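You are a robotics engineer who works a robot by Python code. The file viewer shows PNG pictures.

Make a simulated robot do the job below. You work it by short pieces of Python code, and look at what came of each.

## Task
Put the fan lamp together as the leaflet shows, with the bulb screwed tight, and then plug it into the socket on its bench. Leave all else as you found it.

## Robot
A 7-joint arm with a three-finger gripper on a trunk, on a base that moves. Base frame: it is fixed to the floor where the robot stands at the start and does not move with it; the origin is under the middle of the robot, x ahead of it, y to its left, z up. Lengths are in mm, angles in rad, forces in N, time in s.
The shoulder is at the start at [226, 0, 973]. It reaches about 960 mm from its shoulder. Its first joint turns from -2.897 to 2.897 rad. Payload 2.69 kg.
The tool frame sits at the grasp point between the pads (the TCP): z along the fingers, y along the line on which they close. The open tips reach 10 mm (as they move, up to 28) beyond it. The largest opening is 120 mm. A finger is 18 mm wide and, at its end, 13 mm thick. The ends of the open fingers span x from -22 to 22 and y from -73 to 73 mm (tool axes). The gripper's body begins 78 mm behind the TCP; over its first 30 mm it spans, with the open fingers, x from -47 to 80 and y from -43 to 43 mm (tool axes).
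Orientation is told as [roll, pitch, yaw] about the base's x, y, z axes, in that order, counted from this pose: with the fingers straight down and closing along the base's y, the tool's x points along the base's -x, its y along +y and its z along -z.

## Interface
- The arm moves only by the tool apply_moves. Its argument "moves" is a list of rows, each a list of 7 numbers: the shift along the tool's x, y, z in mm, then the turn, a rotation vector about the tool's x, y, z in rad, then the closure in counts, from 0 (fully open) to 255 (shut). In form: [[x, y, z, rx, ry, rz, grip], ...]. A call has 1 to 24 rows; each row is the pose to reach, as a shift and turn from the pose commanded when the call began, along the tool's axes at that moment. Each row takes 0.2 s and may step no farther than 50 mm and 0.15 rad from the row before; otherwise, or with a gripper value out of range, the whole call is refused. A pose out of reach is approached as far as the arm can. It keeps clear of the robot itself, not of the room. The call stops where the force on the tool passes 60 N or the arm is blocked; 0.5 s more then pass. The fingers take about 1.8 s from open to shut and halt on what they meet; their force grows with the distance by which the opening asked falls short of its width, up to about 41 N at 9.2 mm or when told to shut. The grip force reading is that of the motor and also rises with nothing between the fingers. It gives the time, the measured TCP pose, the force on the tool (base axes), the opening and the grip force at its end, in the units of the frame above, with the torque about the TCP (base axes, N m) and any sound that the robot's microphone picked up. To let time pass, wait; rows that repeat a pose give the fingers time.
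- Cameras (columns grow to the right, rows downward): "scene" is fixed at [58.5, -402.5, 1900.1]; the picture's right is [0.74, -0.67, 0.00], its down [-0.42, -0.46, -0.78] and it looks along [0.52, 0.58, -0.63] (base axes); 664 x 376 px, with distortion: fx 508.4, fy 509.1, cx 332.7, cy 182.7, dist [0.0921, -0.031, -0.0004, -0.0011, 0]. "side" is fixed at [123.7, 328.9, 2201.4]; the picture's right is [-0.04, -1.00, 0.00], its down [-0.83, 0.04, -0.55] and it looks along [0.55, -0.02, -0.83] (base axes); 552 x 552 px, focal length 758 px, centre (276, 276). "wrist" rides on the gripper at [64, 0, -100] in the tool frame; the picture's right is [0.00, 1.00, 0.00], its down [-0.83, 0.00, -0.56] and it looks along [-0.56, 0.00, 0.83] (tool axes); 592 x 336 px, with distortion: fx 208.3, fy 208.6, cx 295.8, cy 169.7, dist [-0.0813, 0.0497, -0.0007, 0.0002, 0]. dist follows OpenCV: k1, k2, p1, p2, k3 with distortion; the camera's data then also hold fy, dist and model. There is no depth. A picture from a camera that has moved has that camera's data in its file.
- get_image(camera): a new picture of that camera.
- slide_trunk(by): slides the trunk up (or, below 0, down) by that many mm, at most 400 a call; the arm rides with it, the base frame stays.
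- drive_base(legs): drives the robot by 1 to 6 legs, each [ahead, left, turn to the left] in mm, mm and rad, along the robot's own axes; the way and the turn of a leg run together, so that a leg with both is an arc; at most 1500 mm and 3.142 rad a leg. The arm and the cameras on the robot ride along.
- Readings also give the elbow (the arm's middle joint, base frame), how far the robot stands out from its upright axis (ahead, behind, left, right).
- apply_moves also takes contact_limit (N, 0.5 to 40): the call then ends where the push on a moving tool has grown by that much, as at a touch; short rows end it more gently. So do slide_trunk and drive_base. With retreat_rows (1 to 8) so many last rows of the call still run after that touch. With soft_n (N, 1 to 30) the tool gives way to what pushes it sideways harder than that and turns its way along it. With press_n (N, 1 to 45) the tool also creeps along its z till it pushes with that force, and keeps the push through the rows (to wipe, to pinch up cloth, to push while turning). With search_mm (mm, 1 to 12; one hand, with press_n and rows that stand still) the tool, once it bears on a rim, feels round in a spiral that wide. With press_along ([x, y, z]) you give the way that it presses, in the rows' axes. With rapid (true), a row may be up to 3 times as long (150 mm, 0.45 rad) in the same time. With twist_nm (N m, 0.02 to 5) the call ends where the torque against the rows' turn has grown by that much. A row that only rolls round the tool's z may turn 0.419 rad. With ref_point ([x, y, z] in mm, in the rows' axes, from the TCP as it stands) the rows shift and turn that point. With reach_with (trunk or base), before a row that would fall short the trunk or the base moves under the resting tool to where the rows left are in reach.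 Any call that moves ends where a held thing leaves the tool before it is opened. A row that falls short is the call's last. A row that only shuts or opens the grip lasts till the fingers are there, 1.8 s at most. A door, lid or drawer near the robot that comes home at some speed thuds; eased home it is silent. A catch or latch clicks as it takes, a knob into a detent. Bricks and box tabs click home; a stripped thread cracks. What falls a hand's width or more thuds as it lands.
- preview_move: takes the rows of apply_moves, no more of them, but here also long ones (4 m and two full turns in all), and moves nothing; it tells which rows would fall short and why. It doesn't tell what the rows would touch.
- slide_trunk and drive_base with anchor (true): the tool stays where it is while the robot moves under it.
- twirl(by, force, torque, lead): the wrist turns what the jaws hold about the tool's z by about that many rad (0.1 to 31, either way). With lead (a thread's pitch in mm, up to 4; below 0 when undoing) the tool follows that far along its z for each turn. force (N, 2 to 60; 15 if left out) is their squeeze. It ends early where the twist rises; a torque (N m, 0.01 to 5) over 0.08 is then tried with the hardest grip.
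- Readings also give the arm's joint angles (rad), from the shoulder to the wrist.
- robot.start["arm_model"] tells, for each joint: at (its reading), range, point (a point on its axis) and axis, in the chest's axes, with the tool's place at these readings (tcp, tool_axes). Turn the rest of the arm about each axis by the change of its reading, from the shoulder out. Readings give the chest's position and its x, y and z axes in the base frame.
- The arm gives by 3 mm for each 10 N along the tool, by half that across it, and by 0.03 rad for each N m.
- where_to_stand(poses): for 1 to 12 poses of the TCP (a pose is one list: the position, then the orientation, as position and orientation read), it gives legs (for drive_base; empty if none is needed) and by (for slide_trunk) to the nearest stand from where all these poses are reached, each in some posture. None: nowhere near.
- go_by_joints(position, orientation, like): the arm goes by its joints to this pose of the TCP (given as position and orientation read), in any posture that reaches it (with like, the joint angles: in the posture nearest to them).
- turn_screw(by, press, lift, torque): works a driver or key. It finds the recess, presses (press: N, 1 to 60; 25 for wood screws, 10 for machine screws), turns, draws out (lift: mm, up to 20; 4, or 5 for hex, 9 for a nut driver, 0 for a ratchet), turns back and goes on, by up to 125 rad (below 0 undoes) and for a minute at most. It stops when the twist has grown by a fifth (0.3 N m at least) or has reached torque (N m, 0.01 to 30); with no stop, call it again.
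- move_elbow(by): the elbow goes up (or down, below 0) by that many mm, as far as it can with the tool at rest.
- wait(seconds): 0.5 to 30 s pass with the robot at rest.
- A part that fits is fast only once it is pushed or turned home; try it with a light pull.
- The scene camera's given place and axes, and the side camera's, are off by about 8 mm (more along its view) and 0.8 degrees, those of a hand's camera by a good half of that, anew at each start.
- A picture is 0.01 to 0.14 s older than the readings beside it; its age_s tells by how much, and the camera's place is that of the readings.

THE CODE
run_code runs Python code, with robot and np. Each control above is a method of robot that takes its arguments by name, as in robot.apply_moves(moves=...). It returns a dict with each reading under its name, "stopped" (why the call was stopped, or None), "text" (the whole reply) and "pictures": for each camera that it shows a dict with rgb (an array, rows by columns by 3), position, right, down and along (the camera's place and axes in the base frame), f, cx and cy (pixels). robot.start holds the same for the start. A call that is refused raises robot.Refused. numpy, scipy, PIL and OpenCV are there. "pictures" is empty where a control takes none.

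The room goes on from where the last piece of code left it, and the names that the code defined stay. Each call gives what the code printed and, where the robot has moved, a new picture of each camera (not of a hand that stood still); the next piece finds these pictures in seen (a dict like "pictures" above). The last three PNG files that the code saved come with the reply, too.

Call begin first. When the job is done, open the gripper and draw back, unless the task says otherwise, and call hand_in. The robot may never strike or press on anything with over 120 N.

Request:
begin()

```text
The code runs in /workdir/runs/start0.
t: 0.0
position: [318.7, 345.9, 1131.1]
orientation: [0.004, 0.001, 0.001]
force: [0.7, -0.4, -0.2]
ft_torque: [-0.02, -0.01, -0.04]
finger_gap: 119.9
grasp_force: 0.0
joint angles: [-0.204, 2.161, -0.929, 1.688, 2.313, -2.011, 2.269]
elbow: [502.9, 85.6, 1193.6]
trunk travel left (down, up): [-550.0, 63.0]
robot x, y, heading: [-3.5, -1.6, -0.002]
stands out: [578.0, 306.0, 426.0, 306.0]
chest position: [126.4, 0.5, 972.6]
chest axes: [[1.0, 0.0, 0.0], [0.0, 1.0, 0.0], [0.0, 0.0, 1.0]]
at 0 s; pictures: scene, wrist, side
```

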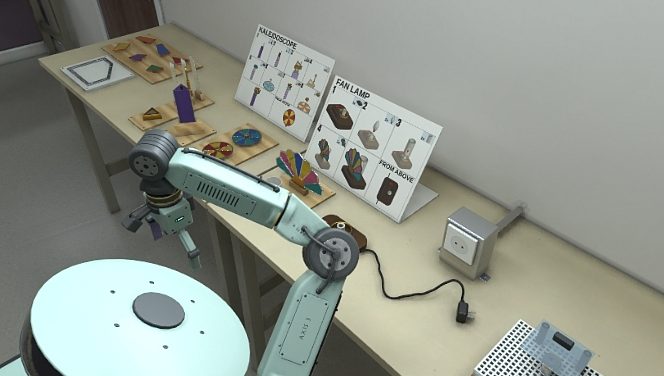

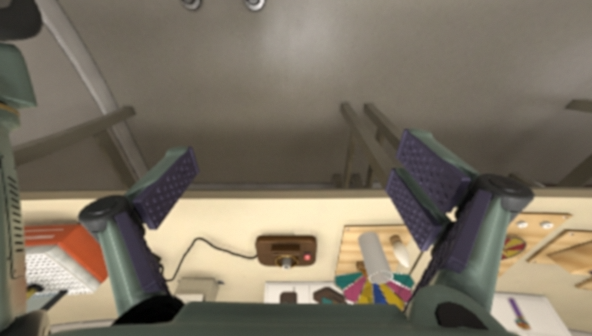

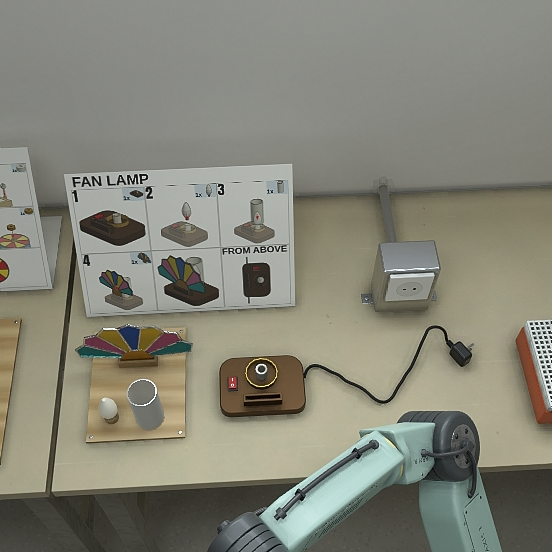

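```python
import cv2, json
from PIL import Image
print({k:v for k,v in robot.start.items() if k not in('pictures',)})
for k,p in robot.start['pictures'].items():
    print(k,{a:b for a,b in p.items() if a!='rgb'})
def crop(p,box,s,name):
    im=Image.fromarray(p['rgb'] if isinstance(p,dict) else p).crop(box)
    im=im.resize((int(im.width*s),int(im.height*s)),Image.BICUBIC); im.save(name)
P=robot.start['pictures']
crop(P['side'],(55,155,305,325),5,'a.png')
crop(P['side'],(65,310,325,450),5,'b.png')
crop(P['scene'],(255,65,455,265),5,'c.png')
```

```text
{'stopped': None, 'text': 't: 0.0\nposition: [318.7, 345.9, 1131.1]\norientation: [0.004, 0.001, 0.001]\nforce: [0.7, -0.4, -0.2]\nft_torque: [-0.02, -0.01, -0.04]\nfinger_gap: 119.9\ngrasp_force: 0.0\njoint angles: [-0.204, 2.161, -0.929, 1.688, 2.313, -2.011, 2.269]\nelbow: [502.9, 85.6, 1193.6]\ntrunk travel left (down, up): [-550.0, 63.0]\nrobot x, y, heading: [-3.5, -1.6, -0.002]\nstands out: [578.0, 306.0, 426.0, 306.0]\nchest position: [126.4, 0.5, 972.6]\nchest axes: [[1.0, 0.0, 0.0], [0.0, 1.0, 0.0], [0.0, 0.0, 1.0]]', 't': 0.0, 'position': [318.7, 345.9, 1131.1], 'orientation': [0.004, 0.001, 0.001], 'force': [0.7, -0.4, -0.2], 'ft_torque': [-0.02, -0.01, -0.04], 'finger_gap': 119.9, 'grasp_force': 0.0, 'joint angles': [-0.204, 2.161, -0.929, 1.688, 2.313, -2.011, 2.269], 'elbow': [502.9, 85.6, 1193.6], 'trunk travel left (down, up)': [-550.0, 63.0], 'robot x, y, heading': [-3.5, -1.6, -0.002], 'stands out': [578.0, 306.0, 426.0, 306.0], 'chest position': [126.4, 0.5, 972.6], 'chest axes': [[1.0, 0.0, 0.0], [0.0, 1.0, 0.0], [0.0, 0.0, 1.0]], 'arm_model': {'at': [-0.20438, 2.16002, -0.92939, 1.68808, 2.31204, -2.0101, 2.26806], 'range': [[-2.86234, 2.86234], [-1.15192, 2.16421], [-2.56563, 2.56563], [0.03491, 2.56563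], [-2.86234, 2.86234], [-2.00713, 2.00713], [-3.00197, 3.00197]], 'point': [[100.0, 0.0, 100.0], [100.0, 0.0, 0.0], [187.9, 18.2, 60.0], [375.8, 86.1, 217.6], [335.5, 174.7, 288.6], [193.5, 344.2, 393.6], [193.3, 344.4, 323.6]], 'axis': [[0.0, 0.0, -1.0], [0.203, -0.9792, 0.0], [0.8141, 0.1688, 0.5557], [-0.3145, -0.6763, 0.6661], [-0.5801, 0.6924, 0.429], [0.7666, 0.6422, 0.0002], [-0.0026, 0.0034, -1.0]], 'slides': [False, False, False, False, False, False, False], 'tcp': [192.9, 345.0, 158.2], 'tool_axes': [[-1.0, 0.0, 0.0026], [0.0, 1.0, 0.0034], [-0.0026, 0.0034, -1.0]]}}
scene {'position': array([  58.5, -402.5, 1900.1]), 'right': array([ 0.7403, -0.6722,  0.    ]), 'down': array([-0.421 , -0.4637, -0.7796]), 'along': array([ 0.524 ,  0.5771, -0.6263]), 'f': 508.4, 'cx': 332.7, 'cy': 182.7, 'fy': 509.1, 'dist': array([ 0.0921, -0.031 , -0.0004, -0.0011,  0.    ]), 'model': 'radial', 'age_s': 0.032}
wrist {'position': array([ 256.2,  342.7, 1230. ]), 'right': array([-0.0041,  1.    ,  0.0022]), 'down': array([0.832 , 0.0022, 0.5546]), 'along': array([ 0.5546,  0.004 , -0.8321]), 'f': 208.3, 'cx': 295.8, 'cy': 169.7, 'fy': 208.6, 'dist': array([-0.0813,  0.0497, -0.0007,  0.0002,  0.    ]), 'model': 'radial', 'age_s': 0.039}
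side {'position': array([ 123.7,  328.9, 2201.4]), 'right': array([-0.0449, -0.999 ,  0.    ]), 'down': array([-0.832 ,  0.0374, -0.5536]), 'along': array([ 0.553 , -0.0249, -0.8328]), 'f': 758.3, 'cx': 276.0, 'cy': 276.0, 'age_s': 0.048}
at 0 s; pictures: a.png, b.png, c.png
```

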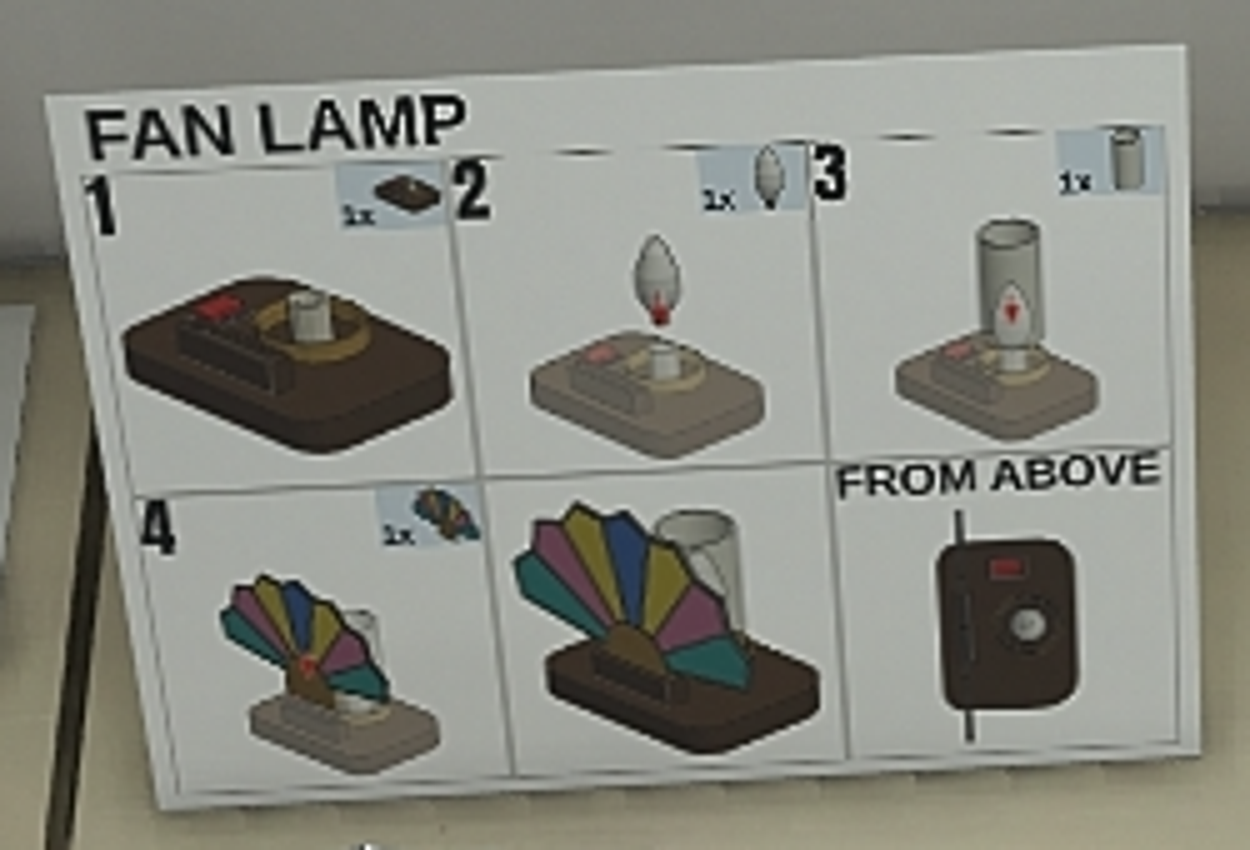

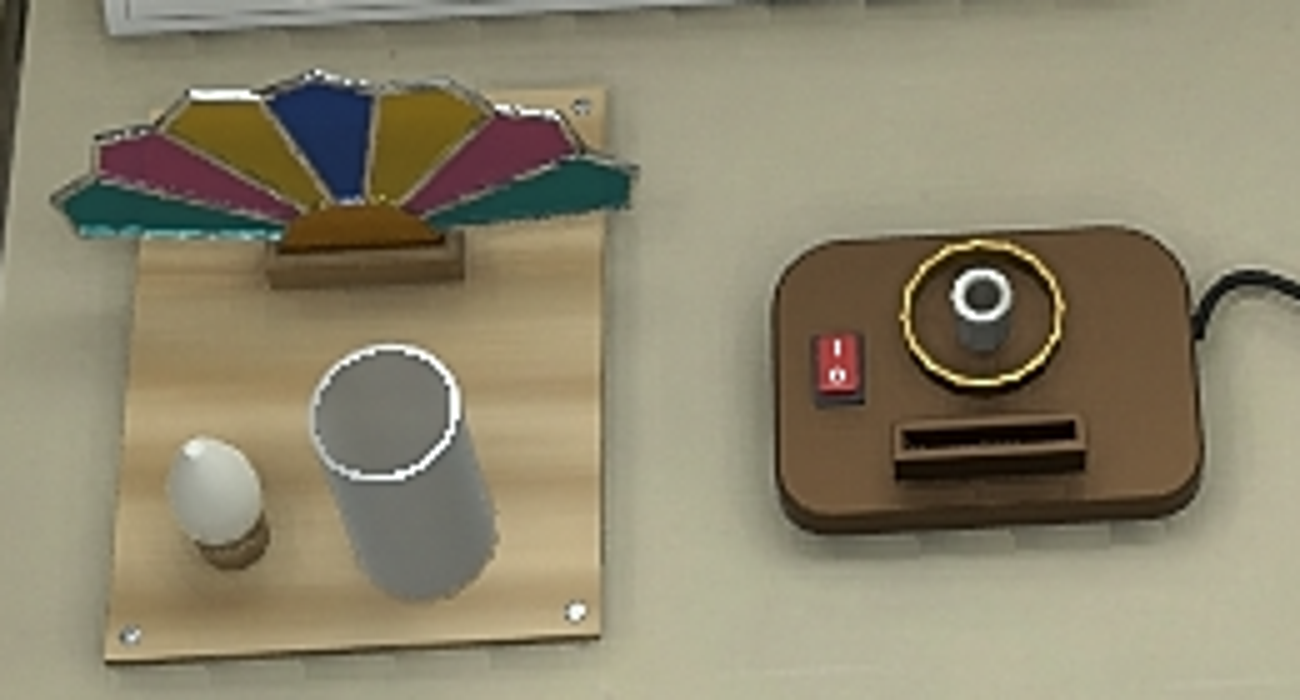

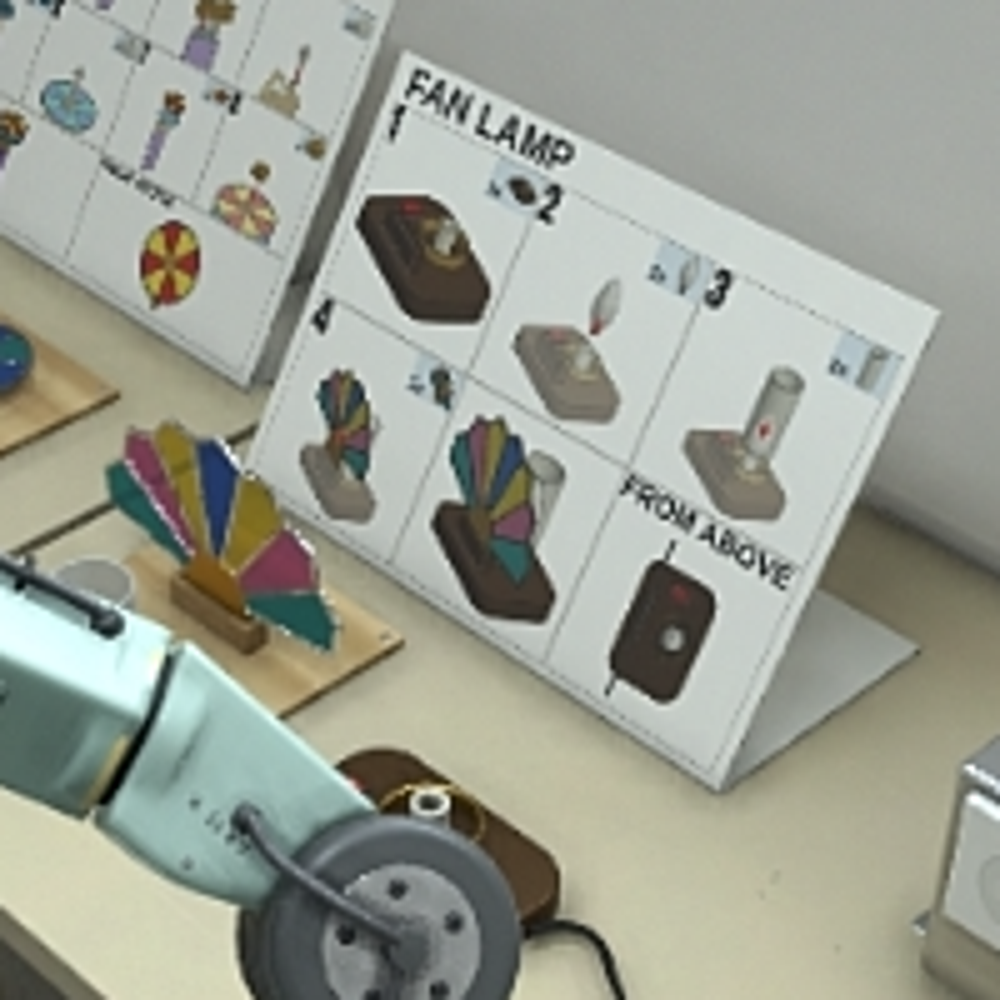

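```python
from scipy.spatial.transform import Rotation as Rot
from scipy.optimize import least_squares
np.set_printoptions(precision=2,suppress=True,linewidth=160)
def Kof(p): return np.array([[p['f'],0,p['cx']],[0,p.get('fy',p['f']),p['cy']],[0,0,1.]])
def Dof(p): return np.array(p.get('dist',np.zeros(5)),float)
def ray(p,uv):
    n=cv2.undistortPointsIter(np.array([[uv]],float),Kof(p),Dof(p),None,None,(3,100,1e-9))[0,0]
    d=n[0]*np.array(p['right'])+n[1]*np.array(p['down'])+np.array(p['along'])
    return np.array(p['position'],float),d/np.linalg.norm(d)
def proj(p,X):
    X=np.atleast_2d(np.array(X,float))
    R=np.array([p['right'],p['down'],p['along']])
    c=(X-np.array(p['position']))@R.T
    return cv2.projectPoints(c,np.zeros(3),np.zeros(3),Kof(p),Dof(p))[0][:,0]
def tri(obs):
    A=np.zeros((3,3));b=np.zeros(3);rs=[]
    for p,uv in obs:
        o,d=ray(p,uv);M=np.eye(3)-np.outer(d,d);A+=M;b+=M@o;rs.append((o,M))
    X=np.linalg.solve(A,b)
    return X,[round(float(np.linalg.norm(M@(X-o))),1) for o,M in rs]
def onz(p,uv,z):
    o,d=ray(p,uv);return o+d*(z-o[2])/d[2]
S,C,W=P['side'],P['scene'],P['wrist']
print('holder top',tri([(S,(261.4,369)),(C,(341,225.5))]))
print('board corner',tri([(S,(186,327.5)),(C,(335.5,193))]))
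print('fan top',tri([(S,(128.5,324.5)),(C,(297.5,152.5))]))
print('leaflet TR',tri([(S,(292,164)),(C,(443,127.5))]))
print('leaflet BR',tri([(S,(295,305.5)),(C,(399,223))]))
print('leaflet TL',tri([(S,(64,174)),(C,(335.5,75))]))
print('plug',tri([(S,(460,353)),(C,(463,312))]))
print('socket',tri([(S,(409,289)),(C,(459,244))]))
crop(S,(350,220,510,400),6,'a.png')
crop(C,(420,190,540,340),7,'b.png')
```

```text
holder top (array([753.84, 327.78, 941.9 ]), [1.5, 1.5])
board corner (array([868.27, 472.94, 904.02]), [3.1, 3.1])
fan top (array([ 796.99,  558.39, 1044.79]), [3.7, 3.7])
leaflet TR (array([1059.72,  257.91, 1157.59]), [1.6, 1.6])
leaflet BR (array([913.05, 255.52, 900.82]), [1.3, 1.3])
leaflet TL (array([1048.31,  670.99, 1162.06]), [3.1, 3.1])
plug (array([787.95, -53.62, 910.62]), [0.2, 0.2])
socket (array([882.61,  43.74, 996.95]), [0.2, 0.2])
at 0 s; pictures: a.png, b.png
```

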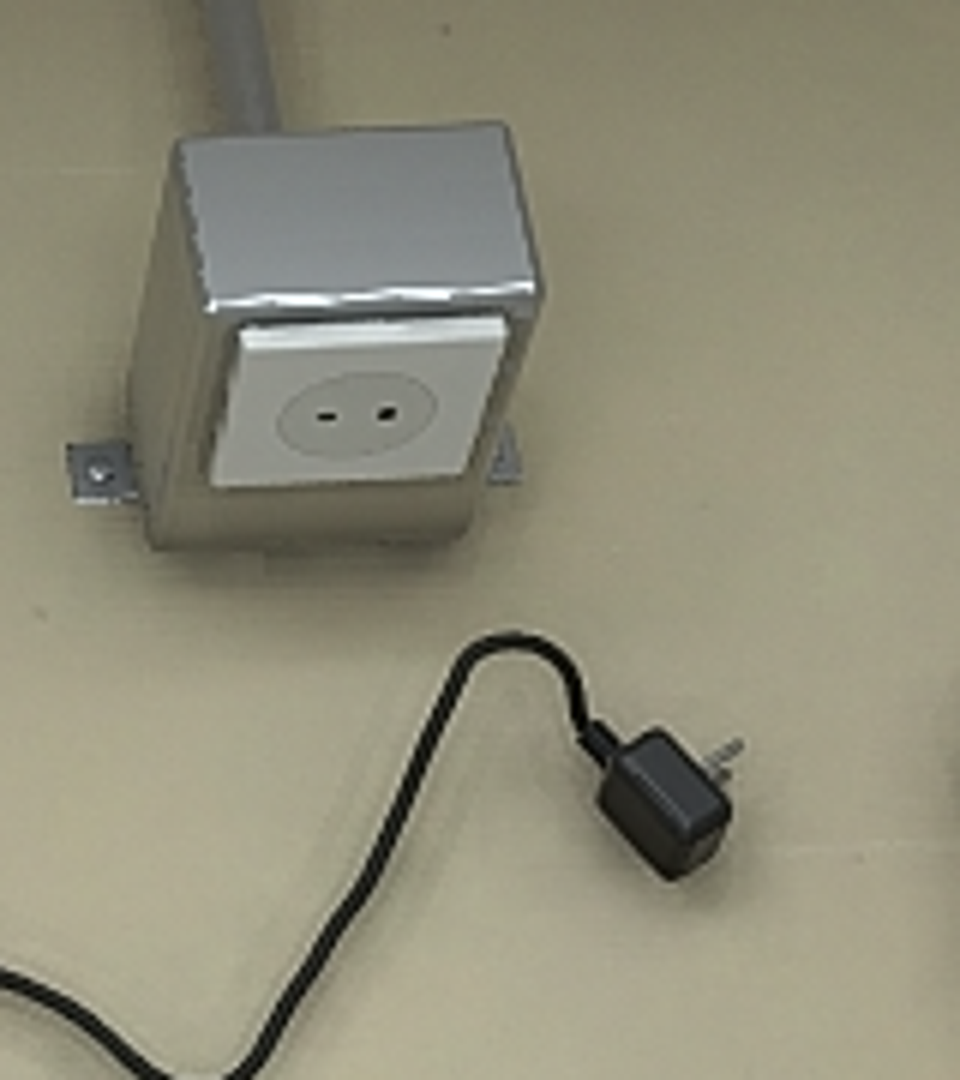

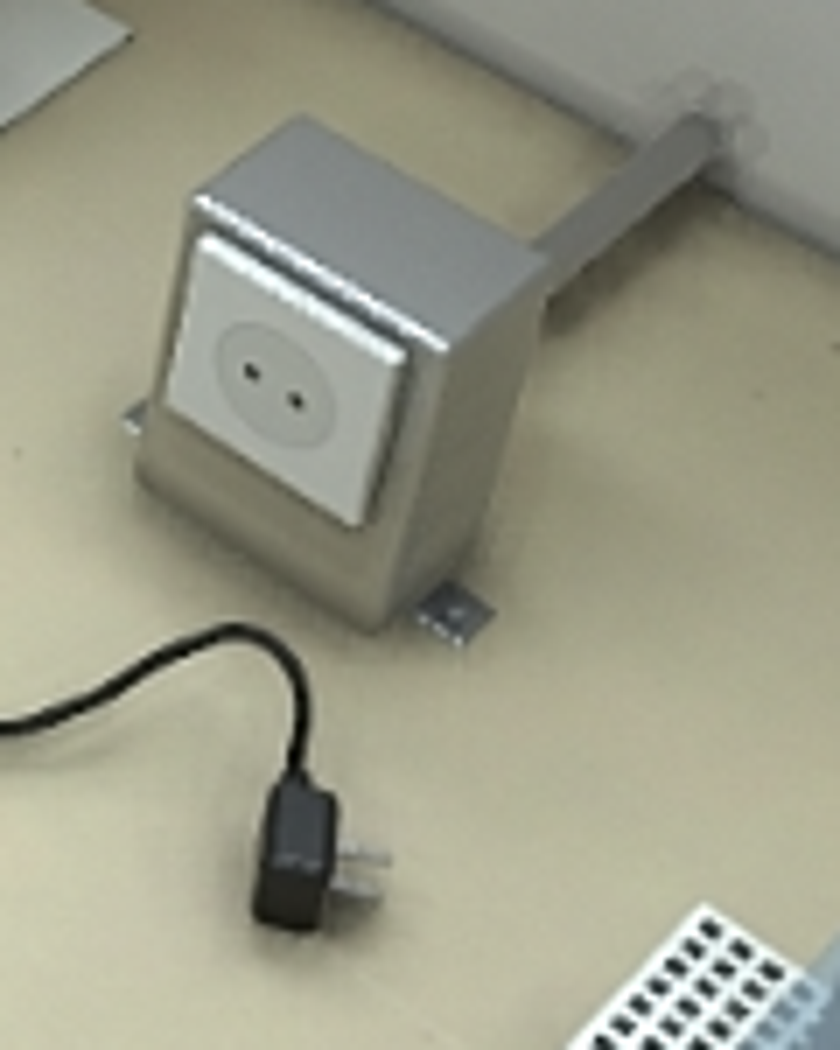

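```python
for n,uv in dict(edgeL=(60,494),edgeR=(540,465),bulbfoot=(111.5,419),tubefoot=(149,418),slot=(263,396)).items(): print(n,onz(S,uv,897))
R0=np.diag([-1.,1,-1])
def Rof(o): return Rot.from_euler('xyz',o).as_matrix()@R0
def oof(R): return Rot.from_matrix(R@R0).as_euler('xyz')
last=robot.start
def pose(r=None):
    r=r or last
    return np.array(r['position'],float),Rof(r['orientation'])
p,R=pose(); print(p+R@[64,0,-100],W['position'], R.T@(W['position']-p), R.T@W['right'],R.T@W['down'],R.T@W['along'])
poses=[[690,575,960,0,0,0],[690,575,1150,0,0,0],[797,558,1030,0,0,1.57],[797,558,1150,0,0,1.57],[754,328,1200,0,0,0],[754,328,980,0,0,0],[788,-54,915,0,0,0]]
print(robot.where_to_stand(poses=poses))
```

```text
edgeL [553.18 684.49 897.  ]
edgeR [ 567.11 -159.36  897.  ]
bulbfoot [688.55 605.69 897.  ]
tubefoot [687.43 537.02 897.  ]
slot [721.91 326.27 897.  ]
[ 254.8   345.44 1231.16] [ 256.2  342.7 1230. ] [ 62.6   -2.74 -98.85] [0. 1. 0.] [-0.83  0.   -0.56] [-0.56  0.    0.83]
{'stopped': None, 'text': 'legs: None\nby: None', 'legs': None, 'by': None, 'pictures': {}}
at 0 s; pictures: scene, wrist, side
```

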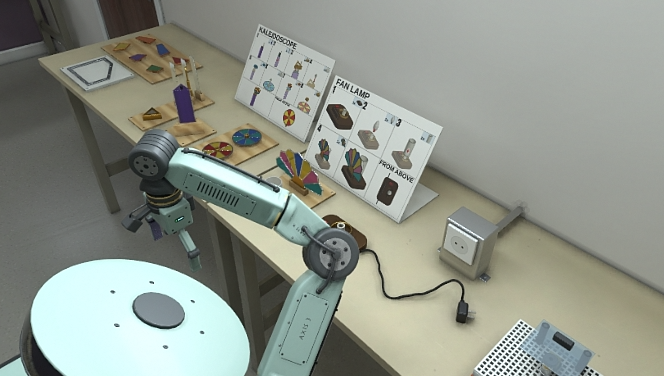

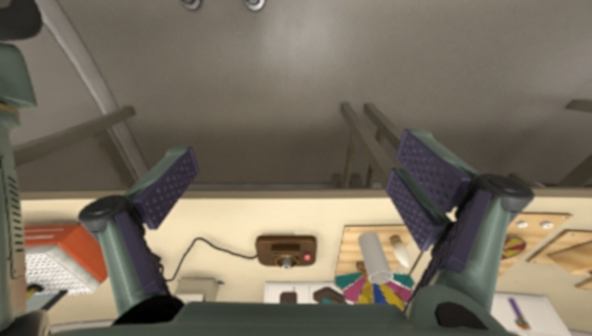

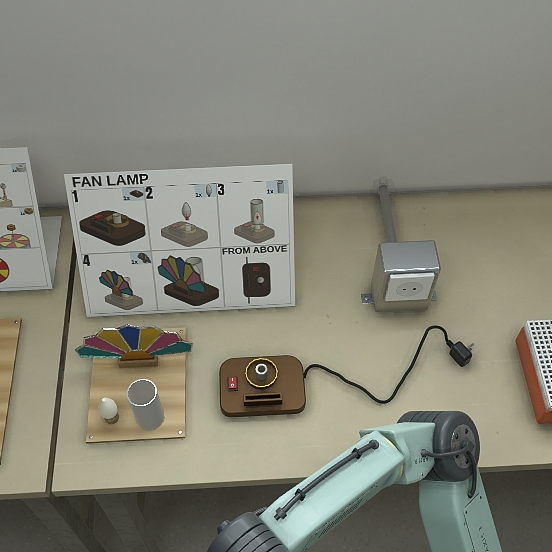

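```python
for q in poses: print(q,robot.where_to_stand(poses=[q])['text'].replace('\n',' '))
AM=robot.start['arm_model']
at=np.array(AM['at']);rng=np.array(AM['range']);JP=np.array(AM['point']);JA=np.array(AM['axis']);JA/=np.linalg.norm(JA,axis=1)[:,None]
def fk(q):
    Rr=np.eye(3);t=np.zeros(3);pts=[]
    for i in range(7):
        pts.append(Rr@JP[i]+t)
        Ri=Rot.from_rotvec(JA[i]*(q[i]-at[i])).as_matrix()
        ti=JP[i]-Ri@JP[i]
        t=Rr@ti+t;Rr=Rr@Ri
    return Rr@np.array(AM['tcp'])+t,Rr@np.array(AM['tool_axes']).T,np.array(pts)
print(fk(np.zeros(7)))
print(robot.where_to_stand(poses=poses[:6])['text'])
```

```text
[690, 575, 960, 0, 0, 0] legs: [[150.0, 150.0, 0.0]] by: 0.0
[690, 575, 1150, 0, 0, 0] legs: None by: None
[797, 558, 1030, 0, 0, 1.57] legs: [[225.0, 225.0, 0.0]] by: 0.0
[797, 558, 1150, 0, 0, 1.57] legs: None by: None
[754, 328, 1200, 0, 0, 0] legs: None by: None
[754, 328, 980, 0, 0, 0] legs: [[75.0, 75.0, 0.0]] by: 0.0
[788, -54, 915, 0, 0, 0] legs: [[75.0, 0.0, 0.0]] by: 0.0
(array([ 100.02,    0.07, -955.34]), array([[-1.,  0.,  0.],
       [ 0.,  1.,  0.],
       [-0.,  0., -1.]]), array([[ 100.  ,    0.  ,  100.  ],
       [ 100.  ,    0.  ,    0.  ],
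       [ 100.  ,   -0.02, -107.97],
       [ 135.34,    0.01, -359.97],
       [ 100.01,   -0.04, -475.16],
       [  99.98,   -0.03, -719.94],
       [  99.97,    0.02, -789.94]]))
legs: None
by: None
at 0 s; pictures: scene, wrist, side
```

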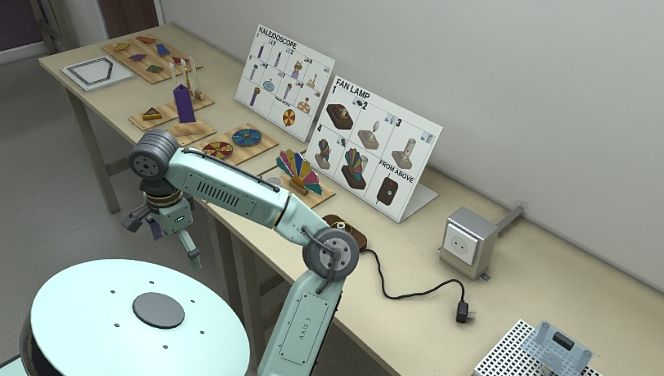

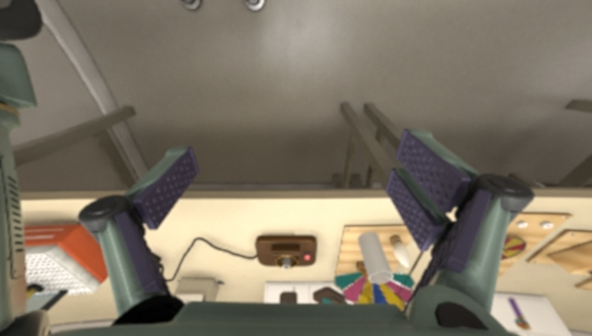

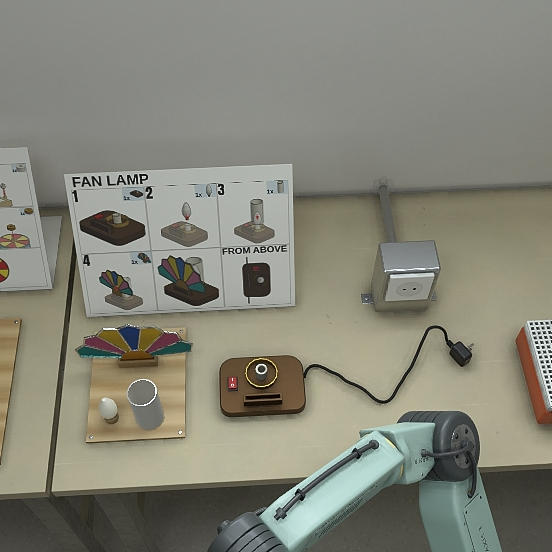

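```python
def ik(pos,R,chest,q0=None,head=0.,margin=0.03,w=0.02):
    Rh=Rot.from_euler('z',head).as_matrix()
    pl=Rh.T@(np.array(pos,float)-chest);Rl=Rh.T@R
    q0=np.clip(at if q0 is None else np.array(q0),rng[:,0]+margin+1e-3,rng[:,1]-margin-1e-3)
    def f(q):
        p_,R_,_=fk(q)
        return np.r_[(p_-pl),300*Rot.from_matrix(R_@Rl.T).as_rotvec(),w*(q-q0)]
    s=least_squares(f,q0,bounds=(rng[:,0]+margin,rng[:,1]-margin),max_nfev=60)
    return s.x,float(np.linalg.norm(s.fun[:6]))
ch=np.array([126.4,0.5,1030])
for z in (920,980,1040,1100,1140,1170):
    out=[]
    for d in (300,350,400,450,500,550,600,650,700):
        q,e=ik([226+d,0,z],Rof([0,0,0]),ch,[-0.5,2.0,-0.9,1.3,2.3,-1.6,1.5])
        out.append('%d:%.0f'%(d,e))
    print(z,out)
```

```text
920 ['300:0', '350:0', '400:0', '450:0', '500:0', '550:0', '600:0', '650:0', '700:0']
980 ['300:0', '350:0', '400:0', '450:0', '500:0', '550:0', '600:0', '650:0', '700:0']
1040 ['300:0', '350:0', '400:0', '450:0', '500:0', '550:0', '600:0', '650:0', '700:14']
1100 ['300:0', '350:0', '400:0', '450:0', '500:0', '550:0', '600:0', '650:0', '700:32']
1140 ['300:0', '350:0', '400:0', '450:0', '500:0', '550:0', '600:0', '650:10', '700:46']
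1170 ['300:0', '350:1', '400:4', '450:7', '500:10', '550:14', '600:18', '650:25', '700:58']
at 0 s; pictures: none, as the robot has not moved
```

```python
def show(r):
    global last
    last=r
    print('t',r['t'],'stop',r['stopped'],'pos',r['position'],'ori',r['orientation'],'F',r['force'],'T',r['ft_torque'],'gap',r['finger_gap'],'gf',r['grasp_force'])
    print('   q',r['joint angles'],'elbow',r['elbow'],'chest',r['chest position'])
    known=('t:','position','orientation','force:','ft_torque','finger_gap','grasp_force','joint angles','elbow','trunk travel','robot x','stands out','chest')
    for l in r['text'].split('\n'):
        if not l.startswith(known): print('   >>',l)
    return r
r=show(robot.slide_trunk(by=55))
r=show(robot.drive_base(legs=[[100,280,0]]))
print(r['text'])
```

```text
t 1.3 stop None pos [319.4, 343.2, 1186.9] ori [0.004, 0.002, 0.001] F [0.1, -0.6, 0.0] T [0.02, 0.02, 0.01] gap 119.9 gf 0.0
   q [-0.204, 2.159, -0.929, 1.688, 2.311, -2.011, 2.269] elbow [501.5, 85.4, 1246.4] chest [125.2, 0.4, 1026.9]
t 4.1 stop None pos [417.9, 622.6, 1185.8] ori [0.004, 0.001, 0.001] F [-0.3, 0.0, 0.1] T [-0.01, -0.01, 0.01] gap 119.9 gf 0.1
   q [-0.204, 2.159, -0.929, 1.688, 2.311, -2.012, 2.269] elbow [603.3, 365.2, 1242.6] chest [224.9, 277.3, 1028.3]
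t: 4.1
position: [417.9, 622.6, 1185.8]
orientation: [0.004, 0.001, 0.001]
force: [-0.3, 0.0, 0.1]
ft_torque: [-0.01, -0.01, 0.01]
finger_gap: 119.9
grasp_force: 0.1
joint angles: [-0.204, 2.159, -0.929, 1.688, 2.311, -2.012, 2.269]
elbow: [603.3, 365.2, 1242.6]
trunk travel left (down, up): [-605.0, 8.0]
robot x, y, heading: [98.1, 274.4, -0.003]
stands out: [578.0, 306.0, 426.0, 306.0]
chest position: [224.9, 277.3, 1028.3]
chest axes: [[1.0, 0.0005, 0.0001], [-0.0005, 1.0, 0.0002], [-0.0001, -0.0002, 1.0]]
at 4 s; pictures: scene, wrist, side
```

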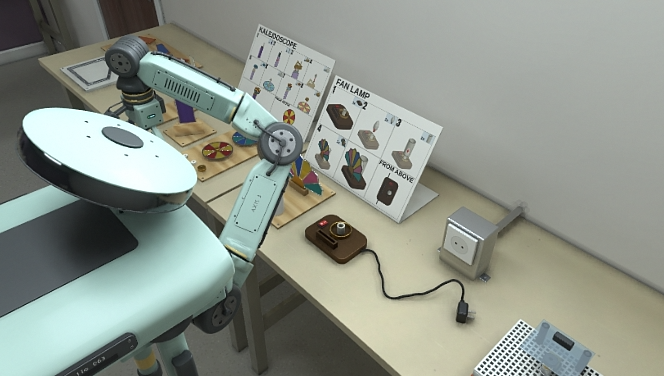

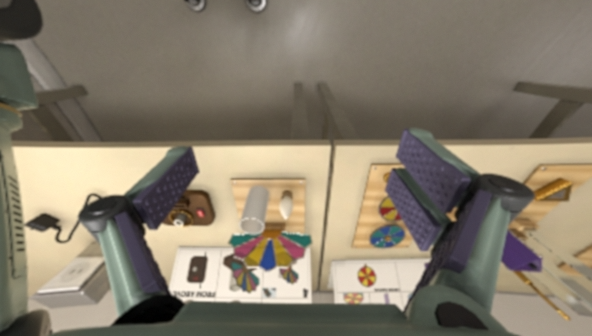

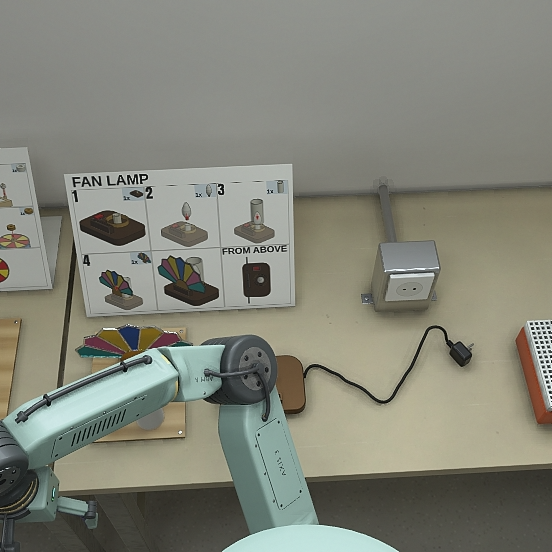

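```python
grip=0
def rows_to(pos,R,p0,Rc,g,step=30,astep=0.12,n=None):
    d=Rc.T@(np.array(pos,float)-p0);rv=Rot.from_matrix(Rc.T@R).as_rotvec()
    n=n or max(1,int(np.ceil(max(np.linalg.norm(d)/step,np.linalg.norm(rv)/astep))))
    return [[*map(float,d*i/n),*map(float,rv*i/n),int(g)] for i in range(1,n+1)]
def go(pos,o=None,g=None,step=30,astep=0.12,quiet=False,**kw):
    global grip,last
    if g is not None: grip=g
    p0,Rc=pose()
    R=Rc if o is None else (np.array(o) if np.ndim(o)==2 else Rof(o))
    for it in range(6):
        p0,Rc=pose()
        rows=rows_to(pos,R,p0,Rc,grip,step,astep)
        r=robot.apply_moves(moves=rows[:24],**kw); last=r
        if r['stopped'] or len(rows)<=24: break
    if not quiet or r['stopped']: show(r)
    return r
V={}
def snap(name,cam='wrist'):
    r=robot.get_image(camera=cam);p=dict(r['pictures'][cam]);p['tcp'],p['R']=pose();V[name]=p
    if cam=='wrist': print(name,'cam in tool',p['R'].T@(p['position']-p['tcp']),p['R'].T@p['along']*100)
    return p
def big(p,name,s=2): crop(p,(0,0,p['rgb'].shape[1],p['rgb'].shape[0]),s,name)
p0,Rc=pose()
print(robot.preview_move(moves=rows_to([620,500,1130],Rof([0,0,0]),p0,Rc,0))['text'])
r=go([620,500,1130],[0,0,0])
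print(r['pictures'].keys())
big(snap('v1'),'a.png')
```

```text
every row is in reach
t 6.4 stop None pos [621.4, 499.9, 1131.4] ori [0.004, 0.007, 0.002] F [0.3, 1.1, 0.0] T [0.02, 0.0, -0.04] gap 119.9 gf 0.0
   q [0.394, 1.991, -0.942, 1.805, 2.19, -2.007, 1.693] elbow [634.7, 184.5, 1193.1] chest [225.2, 277.8, 1028.4]
   >> joints allow a turn about the tool's z of: [1.396, -4.712]
dict_keys([])
v1 cam in tool [ 64.19  -0.78 -98.56] [-55.76   0.28  83.01]
at 6 s; pictures: scene, wrist, side, a.png
```

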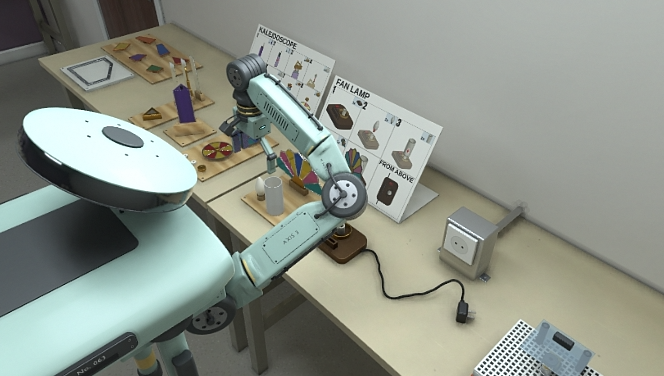

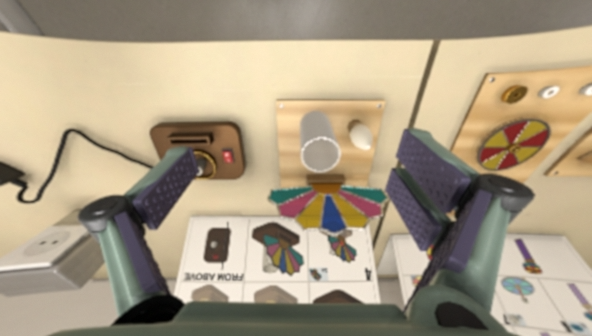

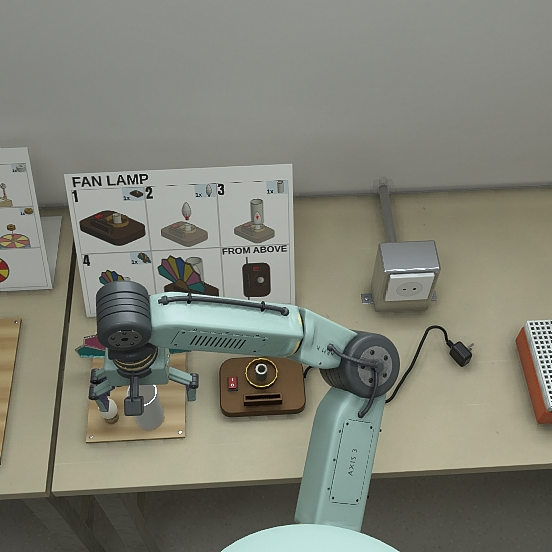

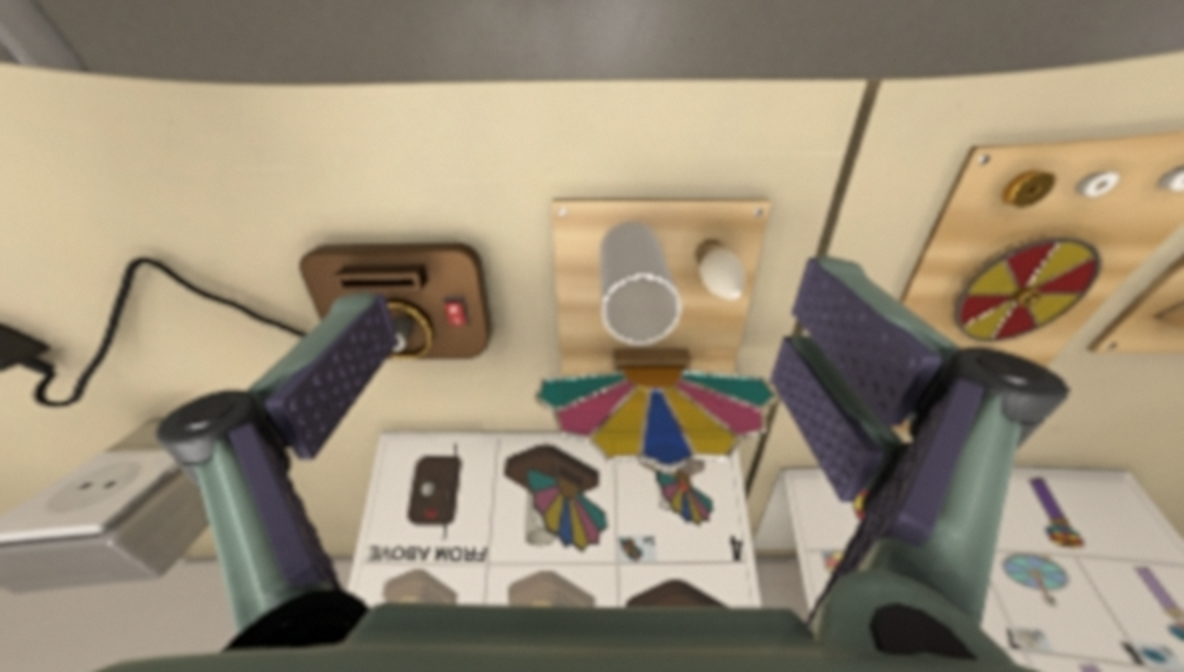

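```python
views=[('v2',[640,600,1090],[0,0,0]),('v3',[600,450,1060],[0,0,0.6]),('v4',[660,330,1080],[0,0,0]),('v5',[700,328,1010],[0,0,0]),('v6',[720,290,1040],[0,0,0.9]),('v7',[720,370,1060],[0,0,-0.9]),('v8',[750,400,1100],[0,0,-1.57])]
for n,pp,o in views:
    r=go(pp,o,quiet=True); 
    if r['stopped']: break
    robot.wait(seconds=0.5)
    snap(n); print('   ',r['position'],r['orientation'],r['elbow'],r['joint angles'])
def sheet(names,fn,cols=2,s=1):
    ims=[V[n]['rgb'] for n in names]
    while len(ims)%cols: ims.append(np.zeros_like(ims[0]))
    im=np.vstack([np.hstack(ims[i:i+cols]) for i in range(0,len(ims),cols)])
    im=Image.fromarray(im);im.resize((int(im.width*s),int(im.height*s)),Image.BICUBIC).save(fn)
sheet(['v2','v3','v4','v5','v6','v7','v8'],'a.png')
```

```text
v2 cam in tool [ 64.1   -2.26 -99.97] [-55.65   0.55  83.07]
    [639.1, 598.8, 1087.8] [-0.01, -0.006, -0.001] [649.8, 264.8, 1187.5] [0.14, 1.99, -1.152, 1.663, 2.051, -1.92, 1.698]
v3 cam in tool [  65.04   -2.45 -101.  ] [-55.43   0.44  83.23]
    [600.1, 451.5, 1058.2] [0.002, -0.006, 0.597] [616.9, 112.5, 1163.0] [0.604, 1.901, -0.956, 2.103, 2.19, -1.876, 1.108]
v4 cam in tool [ 64.1   -2.08 -98.28] [-55.8    0.15  82.98]
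    [660.3, 329.4, 1081.0] [0.003, 0.002, 0.002] [528.3, 20.1, 1176.1] [0.988, 1.943, -0.956, 2.012, 2.206, -1.904, 1.255]
v5 cam in tool [ 63.91  -1.68 -99.11] [-55.81   0.23  82.97]
    [696.9, 329.8, 1008.8] [0.001, 0.003, 0.005] [547.1, 19.2, 1147.6] [0.96, 1.848, -1.127, 2.054, 2.037, -1.813, 1.211]
v6 cam in tool [ 64.68  -0.75 -99.86] [-55.5    0.22  83.2 ]
    [721.4, 289.4, 1041.0] [-0.006, -0.001, 0.899] [530.8, 7.5, 1149.1] [1.009, 1.868, -1.089, 1.932, 2.037, -1.888, 0.175]
v7 cam in tool [ 63.19   0.88 -98.81] [-55.63   0.07  83.1 ]
    [722.4, 370.0, 1060.0] [-0.005, 0.0, -0.904] [561.1, 60.8, 1196.8] [0.843, 2.018, -1.159, 1.859, 2.131, -1.801, 2.08]
v8 cam in tool [ 63.79   0.24 -98.86] [-55.57   0.22  83.14]
    [749.4, 398.2, 1101.9] [-0.001, 0.007, -1.567] [575.9, 100.7, 1220.2] [0.717, 2.098, -1.194, 1.655, 2.157, -1.845, 2.693]
at 22 s; pictures: scene, wrist, side, a.png
```

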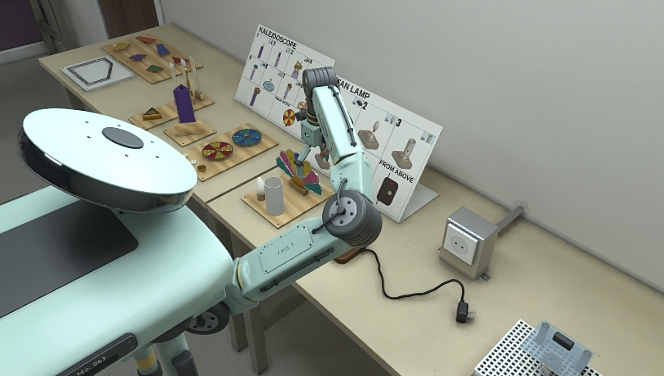

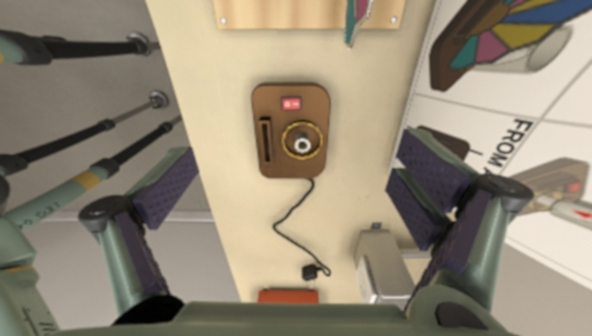

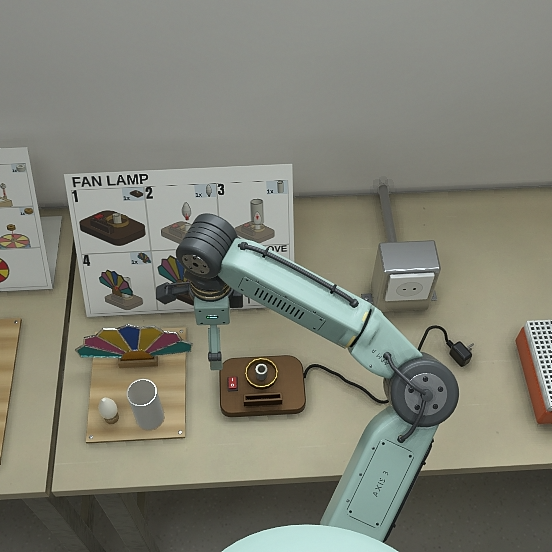

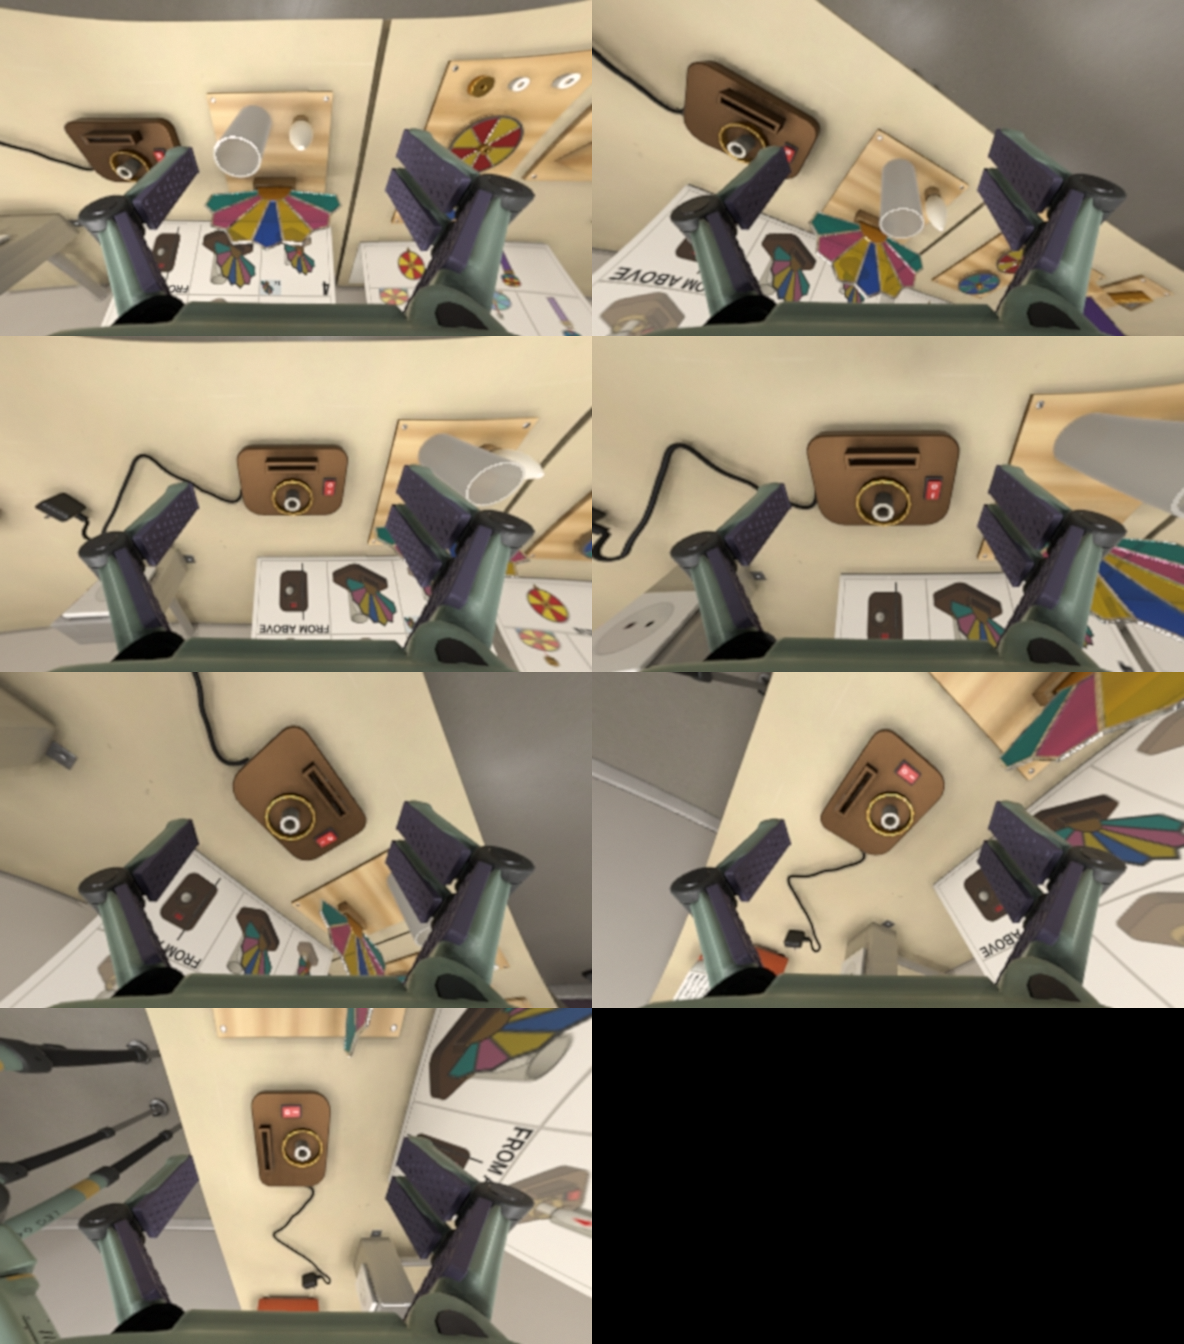

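```python
from PIL import ImageDraw
def patches(items,fn,h=16,s=8,cols=6):
    # items: (label,p,uv); red cross marks uv
    W_=(2*h+1)*s;rows=(len(items)+cols-1)//cols
    out=Image.new('RGB',(W_*cols,W_*rows))
    for i,(lab,p,uv) in enumerate(items):
        M=np.array([[1/s,0,uv[0]-(W_-1)/2/s],[0,1/s,uv[1]-(W_-1)/2/s]])
        im=Image.fromarray(cv2.warpAffine(p['rgb'],M,(W_,W_),flags=cv2.INTER_CUBIC|cv2.WARP_INVERSE_MAP))
        d=ImageDraw.Draw(im);c=(W_-1)/2
        for a,b in((-14,-5),(5,14)):
            d.line([c+a,c,c+b,c],fill=(0,255,0));d.line([c,c+a,c,c+b],fill=(0,255,0))
        d.point([c,c],fill=(0,255,0))
        d.text((2,2),'%s %.1f,%.1f'%(lab,uv[0],uv[1]),fill=(0,0,255));d.rectangle([0,0,W_-1,W_-1],outline=(0,0,0))
        out.paste(im,((i%cols)*W_,(i//cols)*W_))
    out.save(fn)
def blob(p,uv,r=3,dark=True,it=5,ch=None):
    g=p['rgb'].astype(float); g=g.mean(2) if ch is None else g@np.array(ch,float)
    uv=np.array(uv,float)
    for _ in range(it):
        k=int(np.ceil(r))*4
        yy,xx=np.mgrid[-k:k+1,-k:k+1]/4.
        pa=cv2.remap(g.astype(np.float32),(xx+uv[0]).astype(np.float32),(yy+uv[1]).astype(np.float32),cv2.INTER_CUBIC)
        m=xx**2+yy**2<=r*r
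        v=-pa if dark else pa
        w=np.clip(v-(v[m].max()+v[m].min())/2,0,None)*m
        uv=uv+[(w*xx).sum()/w.sum(),(w*yy).sum()/w.sum()]
    return uv
H={'v2':(125,172),'v3':(145,149),'v4':(292,168),'v5':(290,176),'v6':(290,152),'v7':(298,149),'v8':(302,145)}
Hb={k:blob(V[k],uv,r=6) for k,uv in H.items()}
print(tri([(V[k],u) for k,u in Hb.items()]))
SW={'v1':(227,156),'v4':(329,150),'v5':(341,153),'v6':(326,168),'v7':(315,101),'v8':(291,104)}
Sb={k:blob(V[k],uv,r=15,dark=False,ch=(1,-0.3,0)) for k,uv in SW.items()}
print(tri([(V[k],u) for k,u in Sb.items()]))
patches([(k,V[k],u) for k,u in Hb.items()]+[(k,V[k],u) for k,u in Sb.items()],'a.png',cols=5)
```

```text
(array([760.23, 323.9 , 925.77]), [7.3, 1.9, 2.4, 2.0, 2.5, 1.6, 0.9])
(array([742.35, 379.67, 913.69]), [2.3, 2.9, 2.2, 4.1, 1.4, 1.0])
at 22 s; pictures: a.png
```

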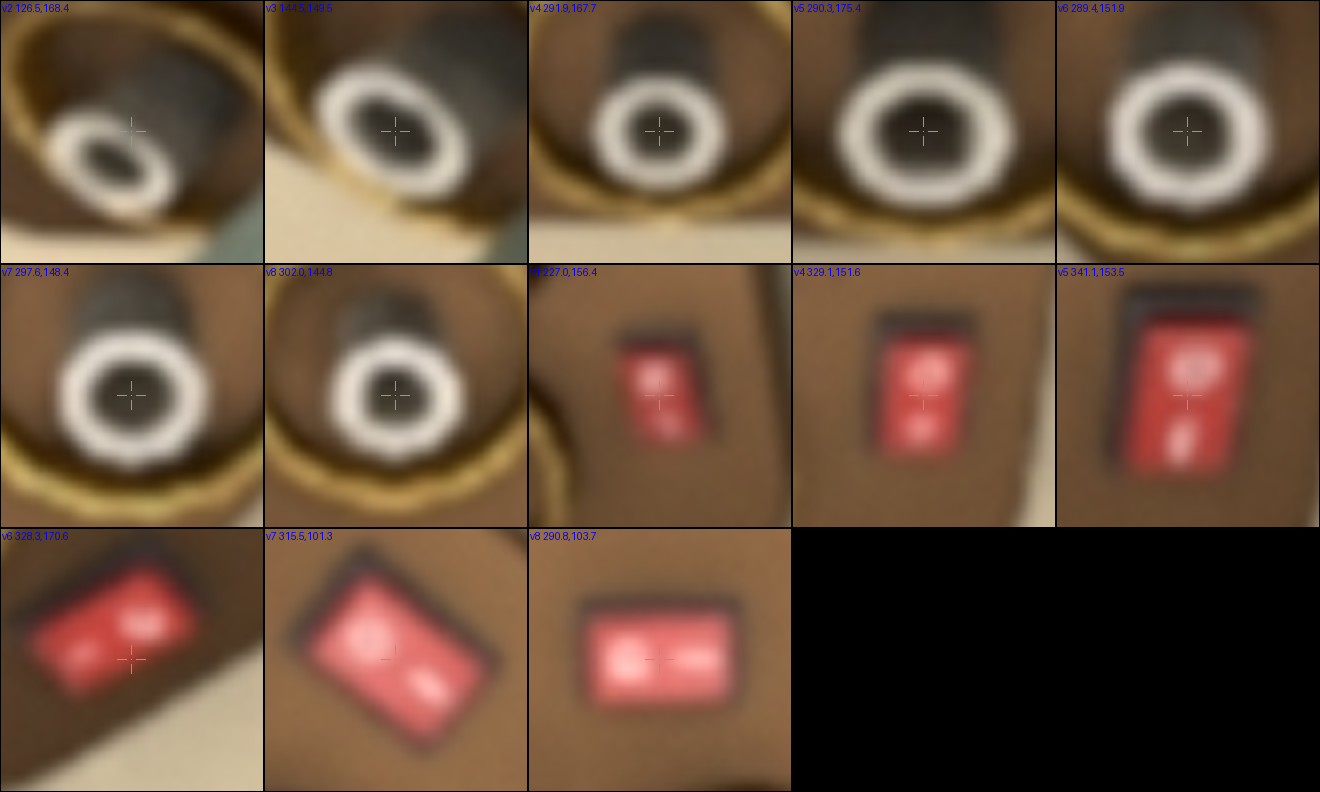

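```python
L={}
L['holder']={'v2':(124.4,172.4),'v3':(144.2,149.6),'v4':(291.9,167.8),'v5':(290.6,175.8),'v6':(289.6,152.2),'v7':(297.8,148.6),'v8':(302.2,145.0)}
g0={'v1':(226.5,154.5),'v4':(329.7,148.6),'v5':(342,150),'v6':(329.7,166.2),'v7':(312.5,98.6),'v8':(287,103.7)}
L['O']={k:blob(V[k],u,r=4,dark=False,ch=(0,1,1)) for k,u in g0.items()}
g0={'v1':(228.2,160.2),'v4':(328.8,155.6),'v5':(340.3,159.3),'v6':(322.3,170),'v7':(319.6,104.6),'v8':(295.5,103.6)}
L['I']={k:blob(V[k],u,r=3.5,dark=False,ch=(0,1,1)) for k,u in g0.items()}
for n in L: print(n,tri([(V[k],u) for k,u in L[n].items()]))
sc={'s1':tri([(V['v1'],(281,105.5)),(V['v5'],(449,68))])[0],'s2':tri([(V['v1'],(380.5,105.5)),(V['v3'],(371,187))])[0],'s3':tri([(V['v8'],(394,19.5)),(V['v7'],(437,98))])[0]}
print(sc)
items=[]
for n,X in sc.items():
    for k in V:
        u=proj(V[k],X)[0]
        if 5<u[0]<587 and 5<u[1]<300: items.append((n+k,V[k],u))
patches(items,'a.png',h=12,cols=6)
```

```text
holder (array([760.2 , 324.05, 928.34]), [2.2, 1.5, 1.5, 1.0, 1.6, 1.5, 0.9])
O (array([737.97, 379.08, 912.27]), [1.5, 1.4, 1.1, 1.5, 1.3, 0.9])
I (array([749.85, 379.09, 910.37]), [2.2, 1.8, 1.4, 1.3, 1.3, 1.0])
{'s1': array([658.01, 476.83, 890.16]), 's2': array([656.41, 643.25, 885.28]), 's3': array([873.45, 480.65, 882.2 ])}
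at 22 s; pictures: a.png
```

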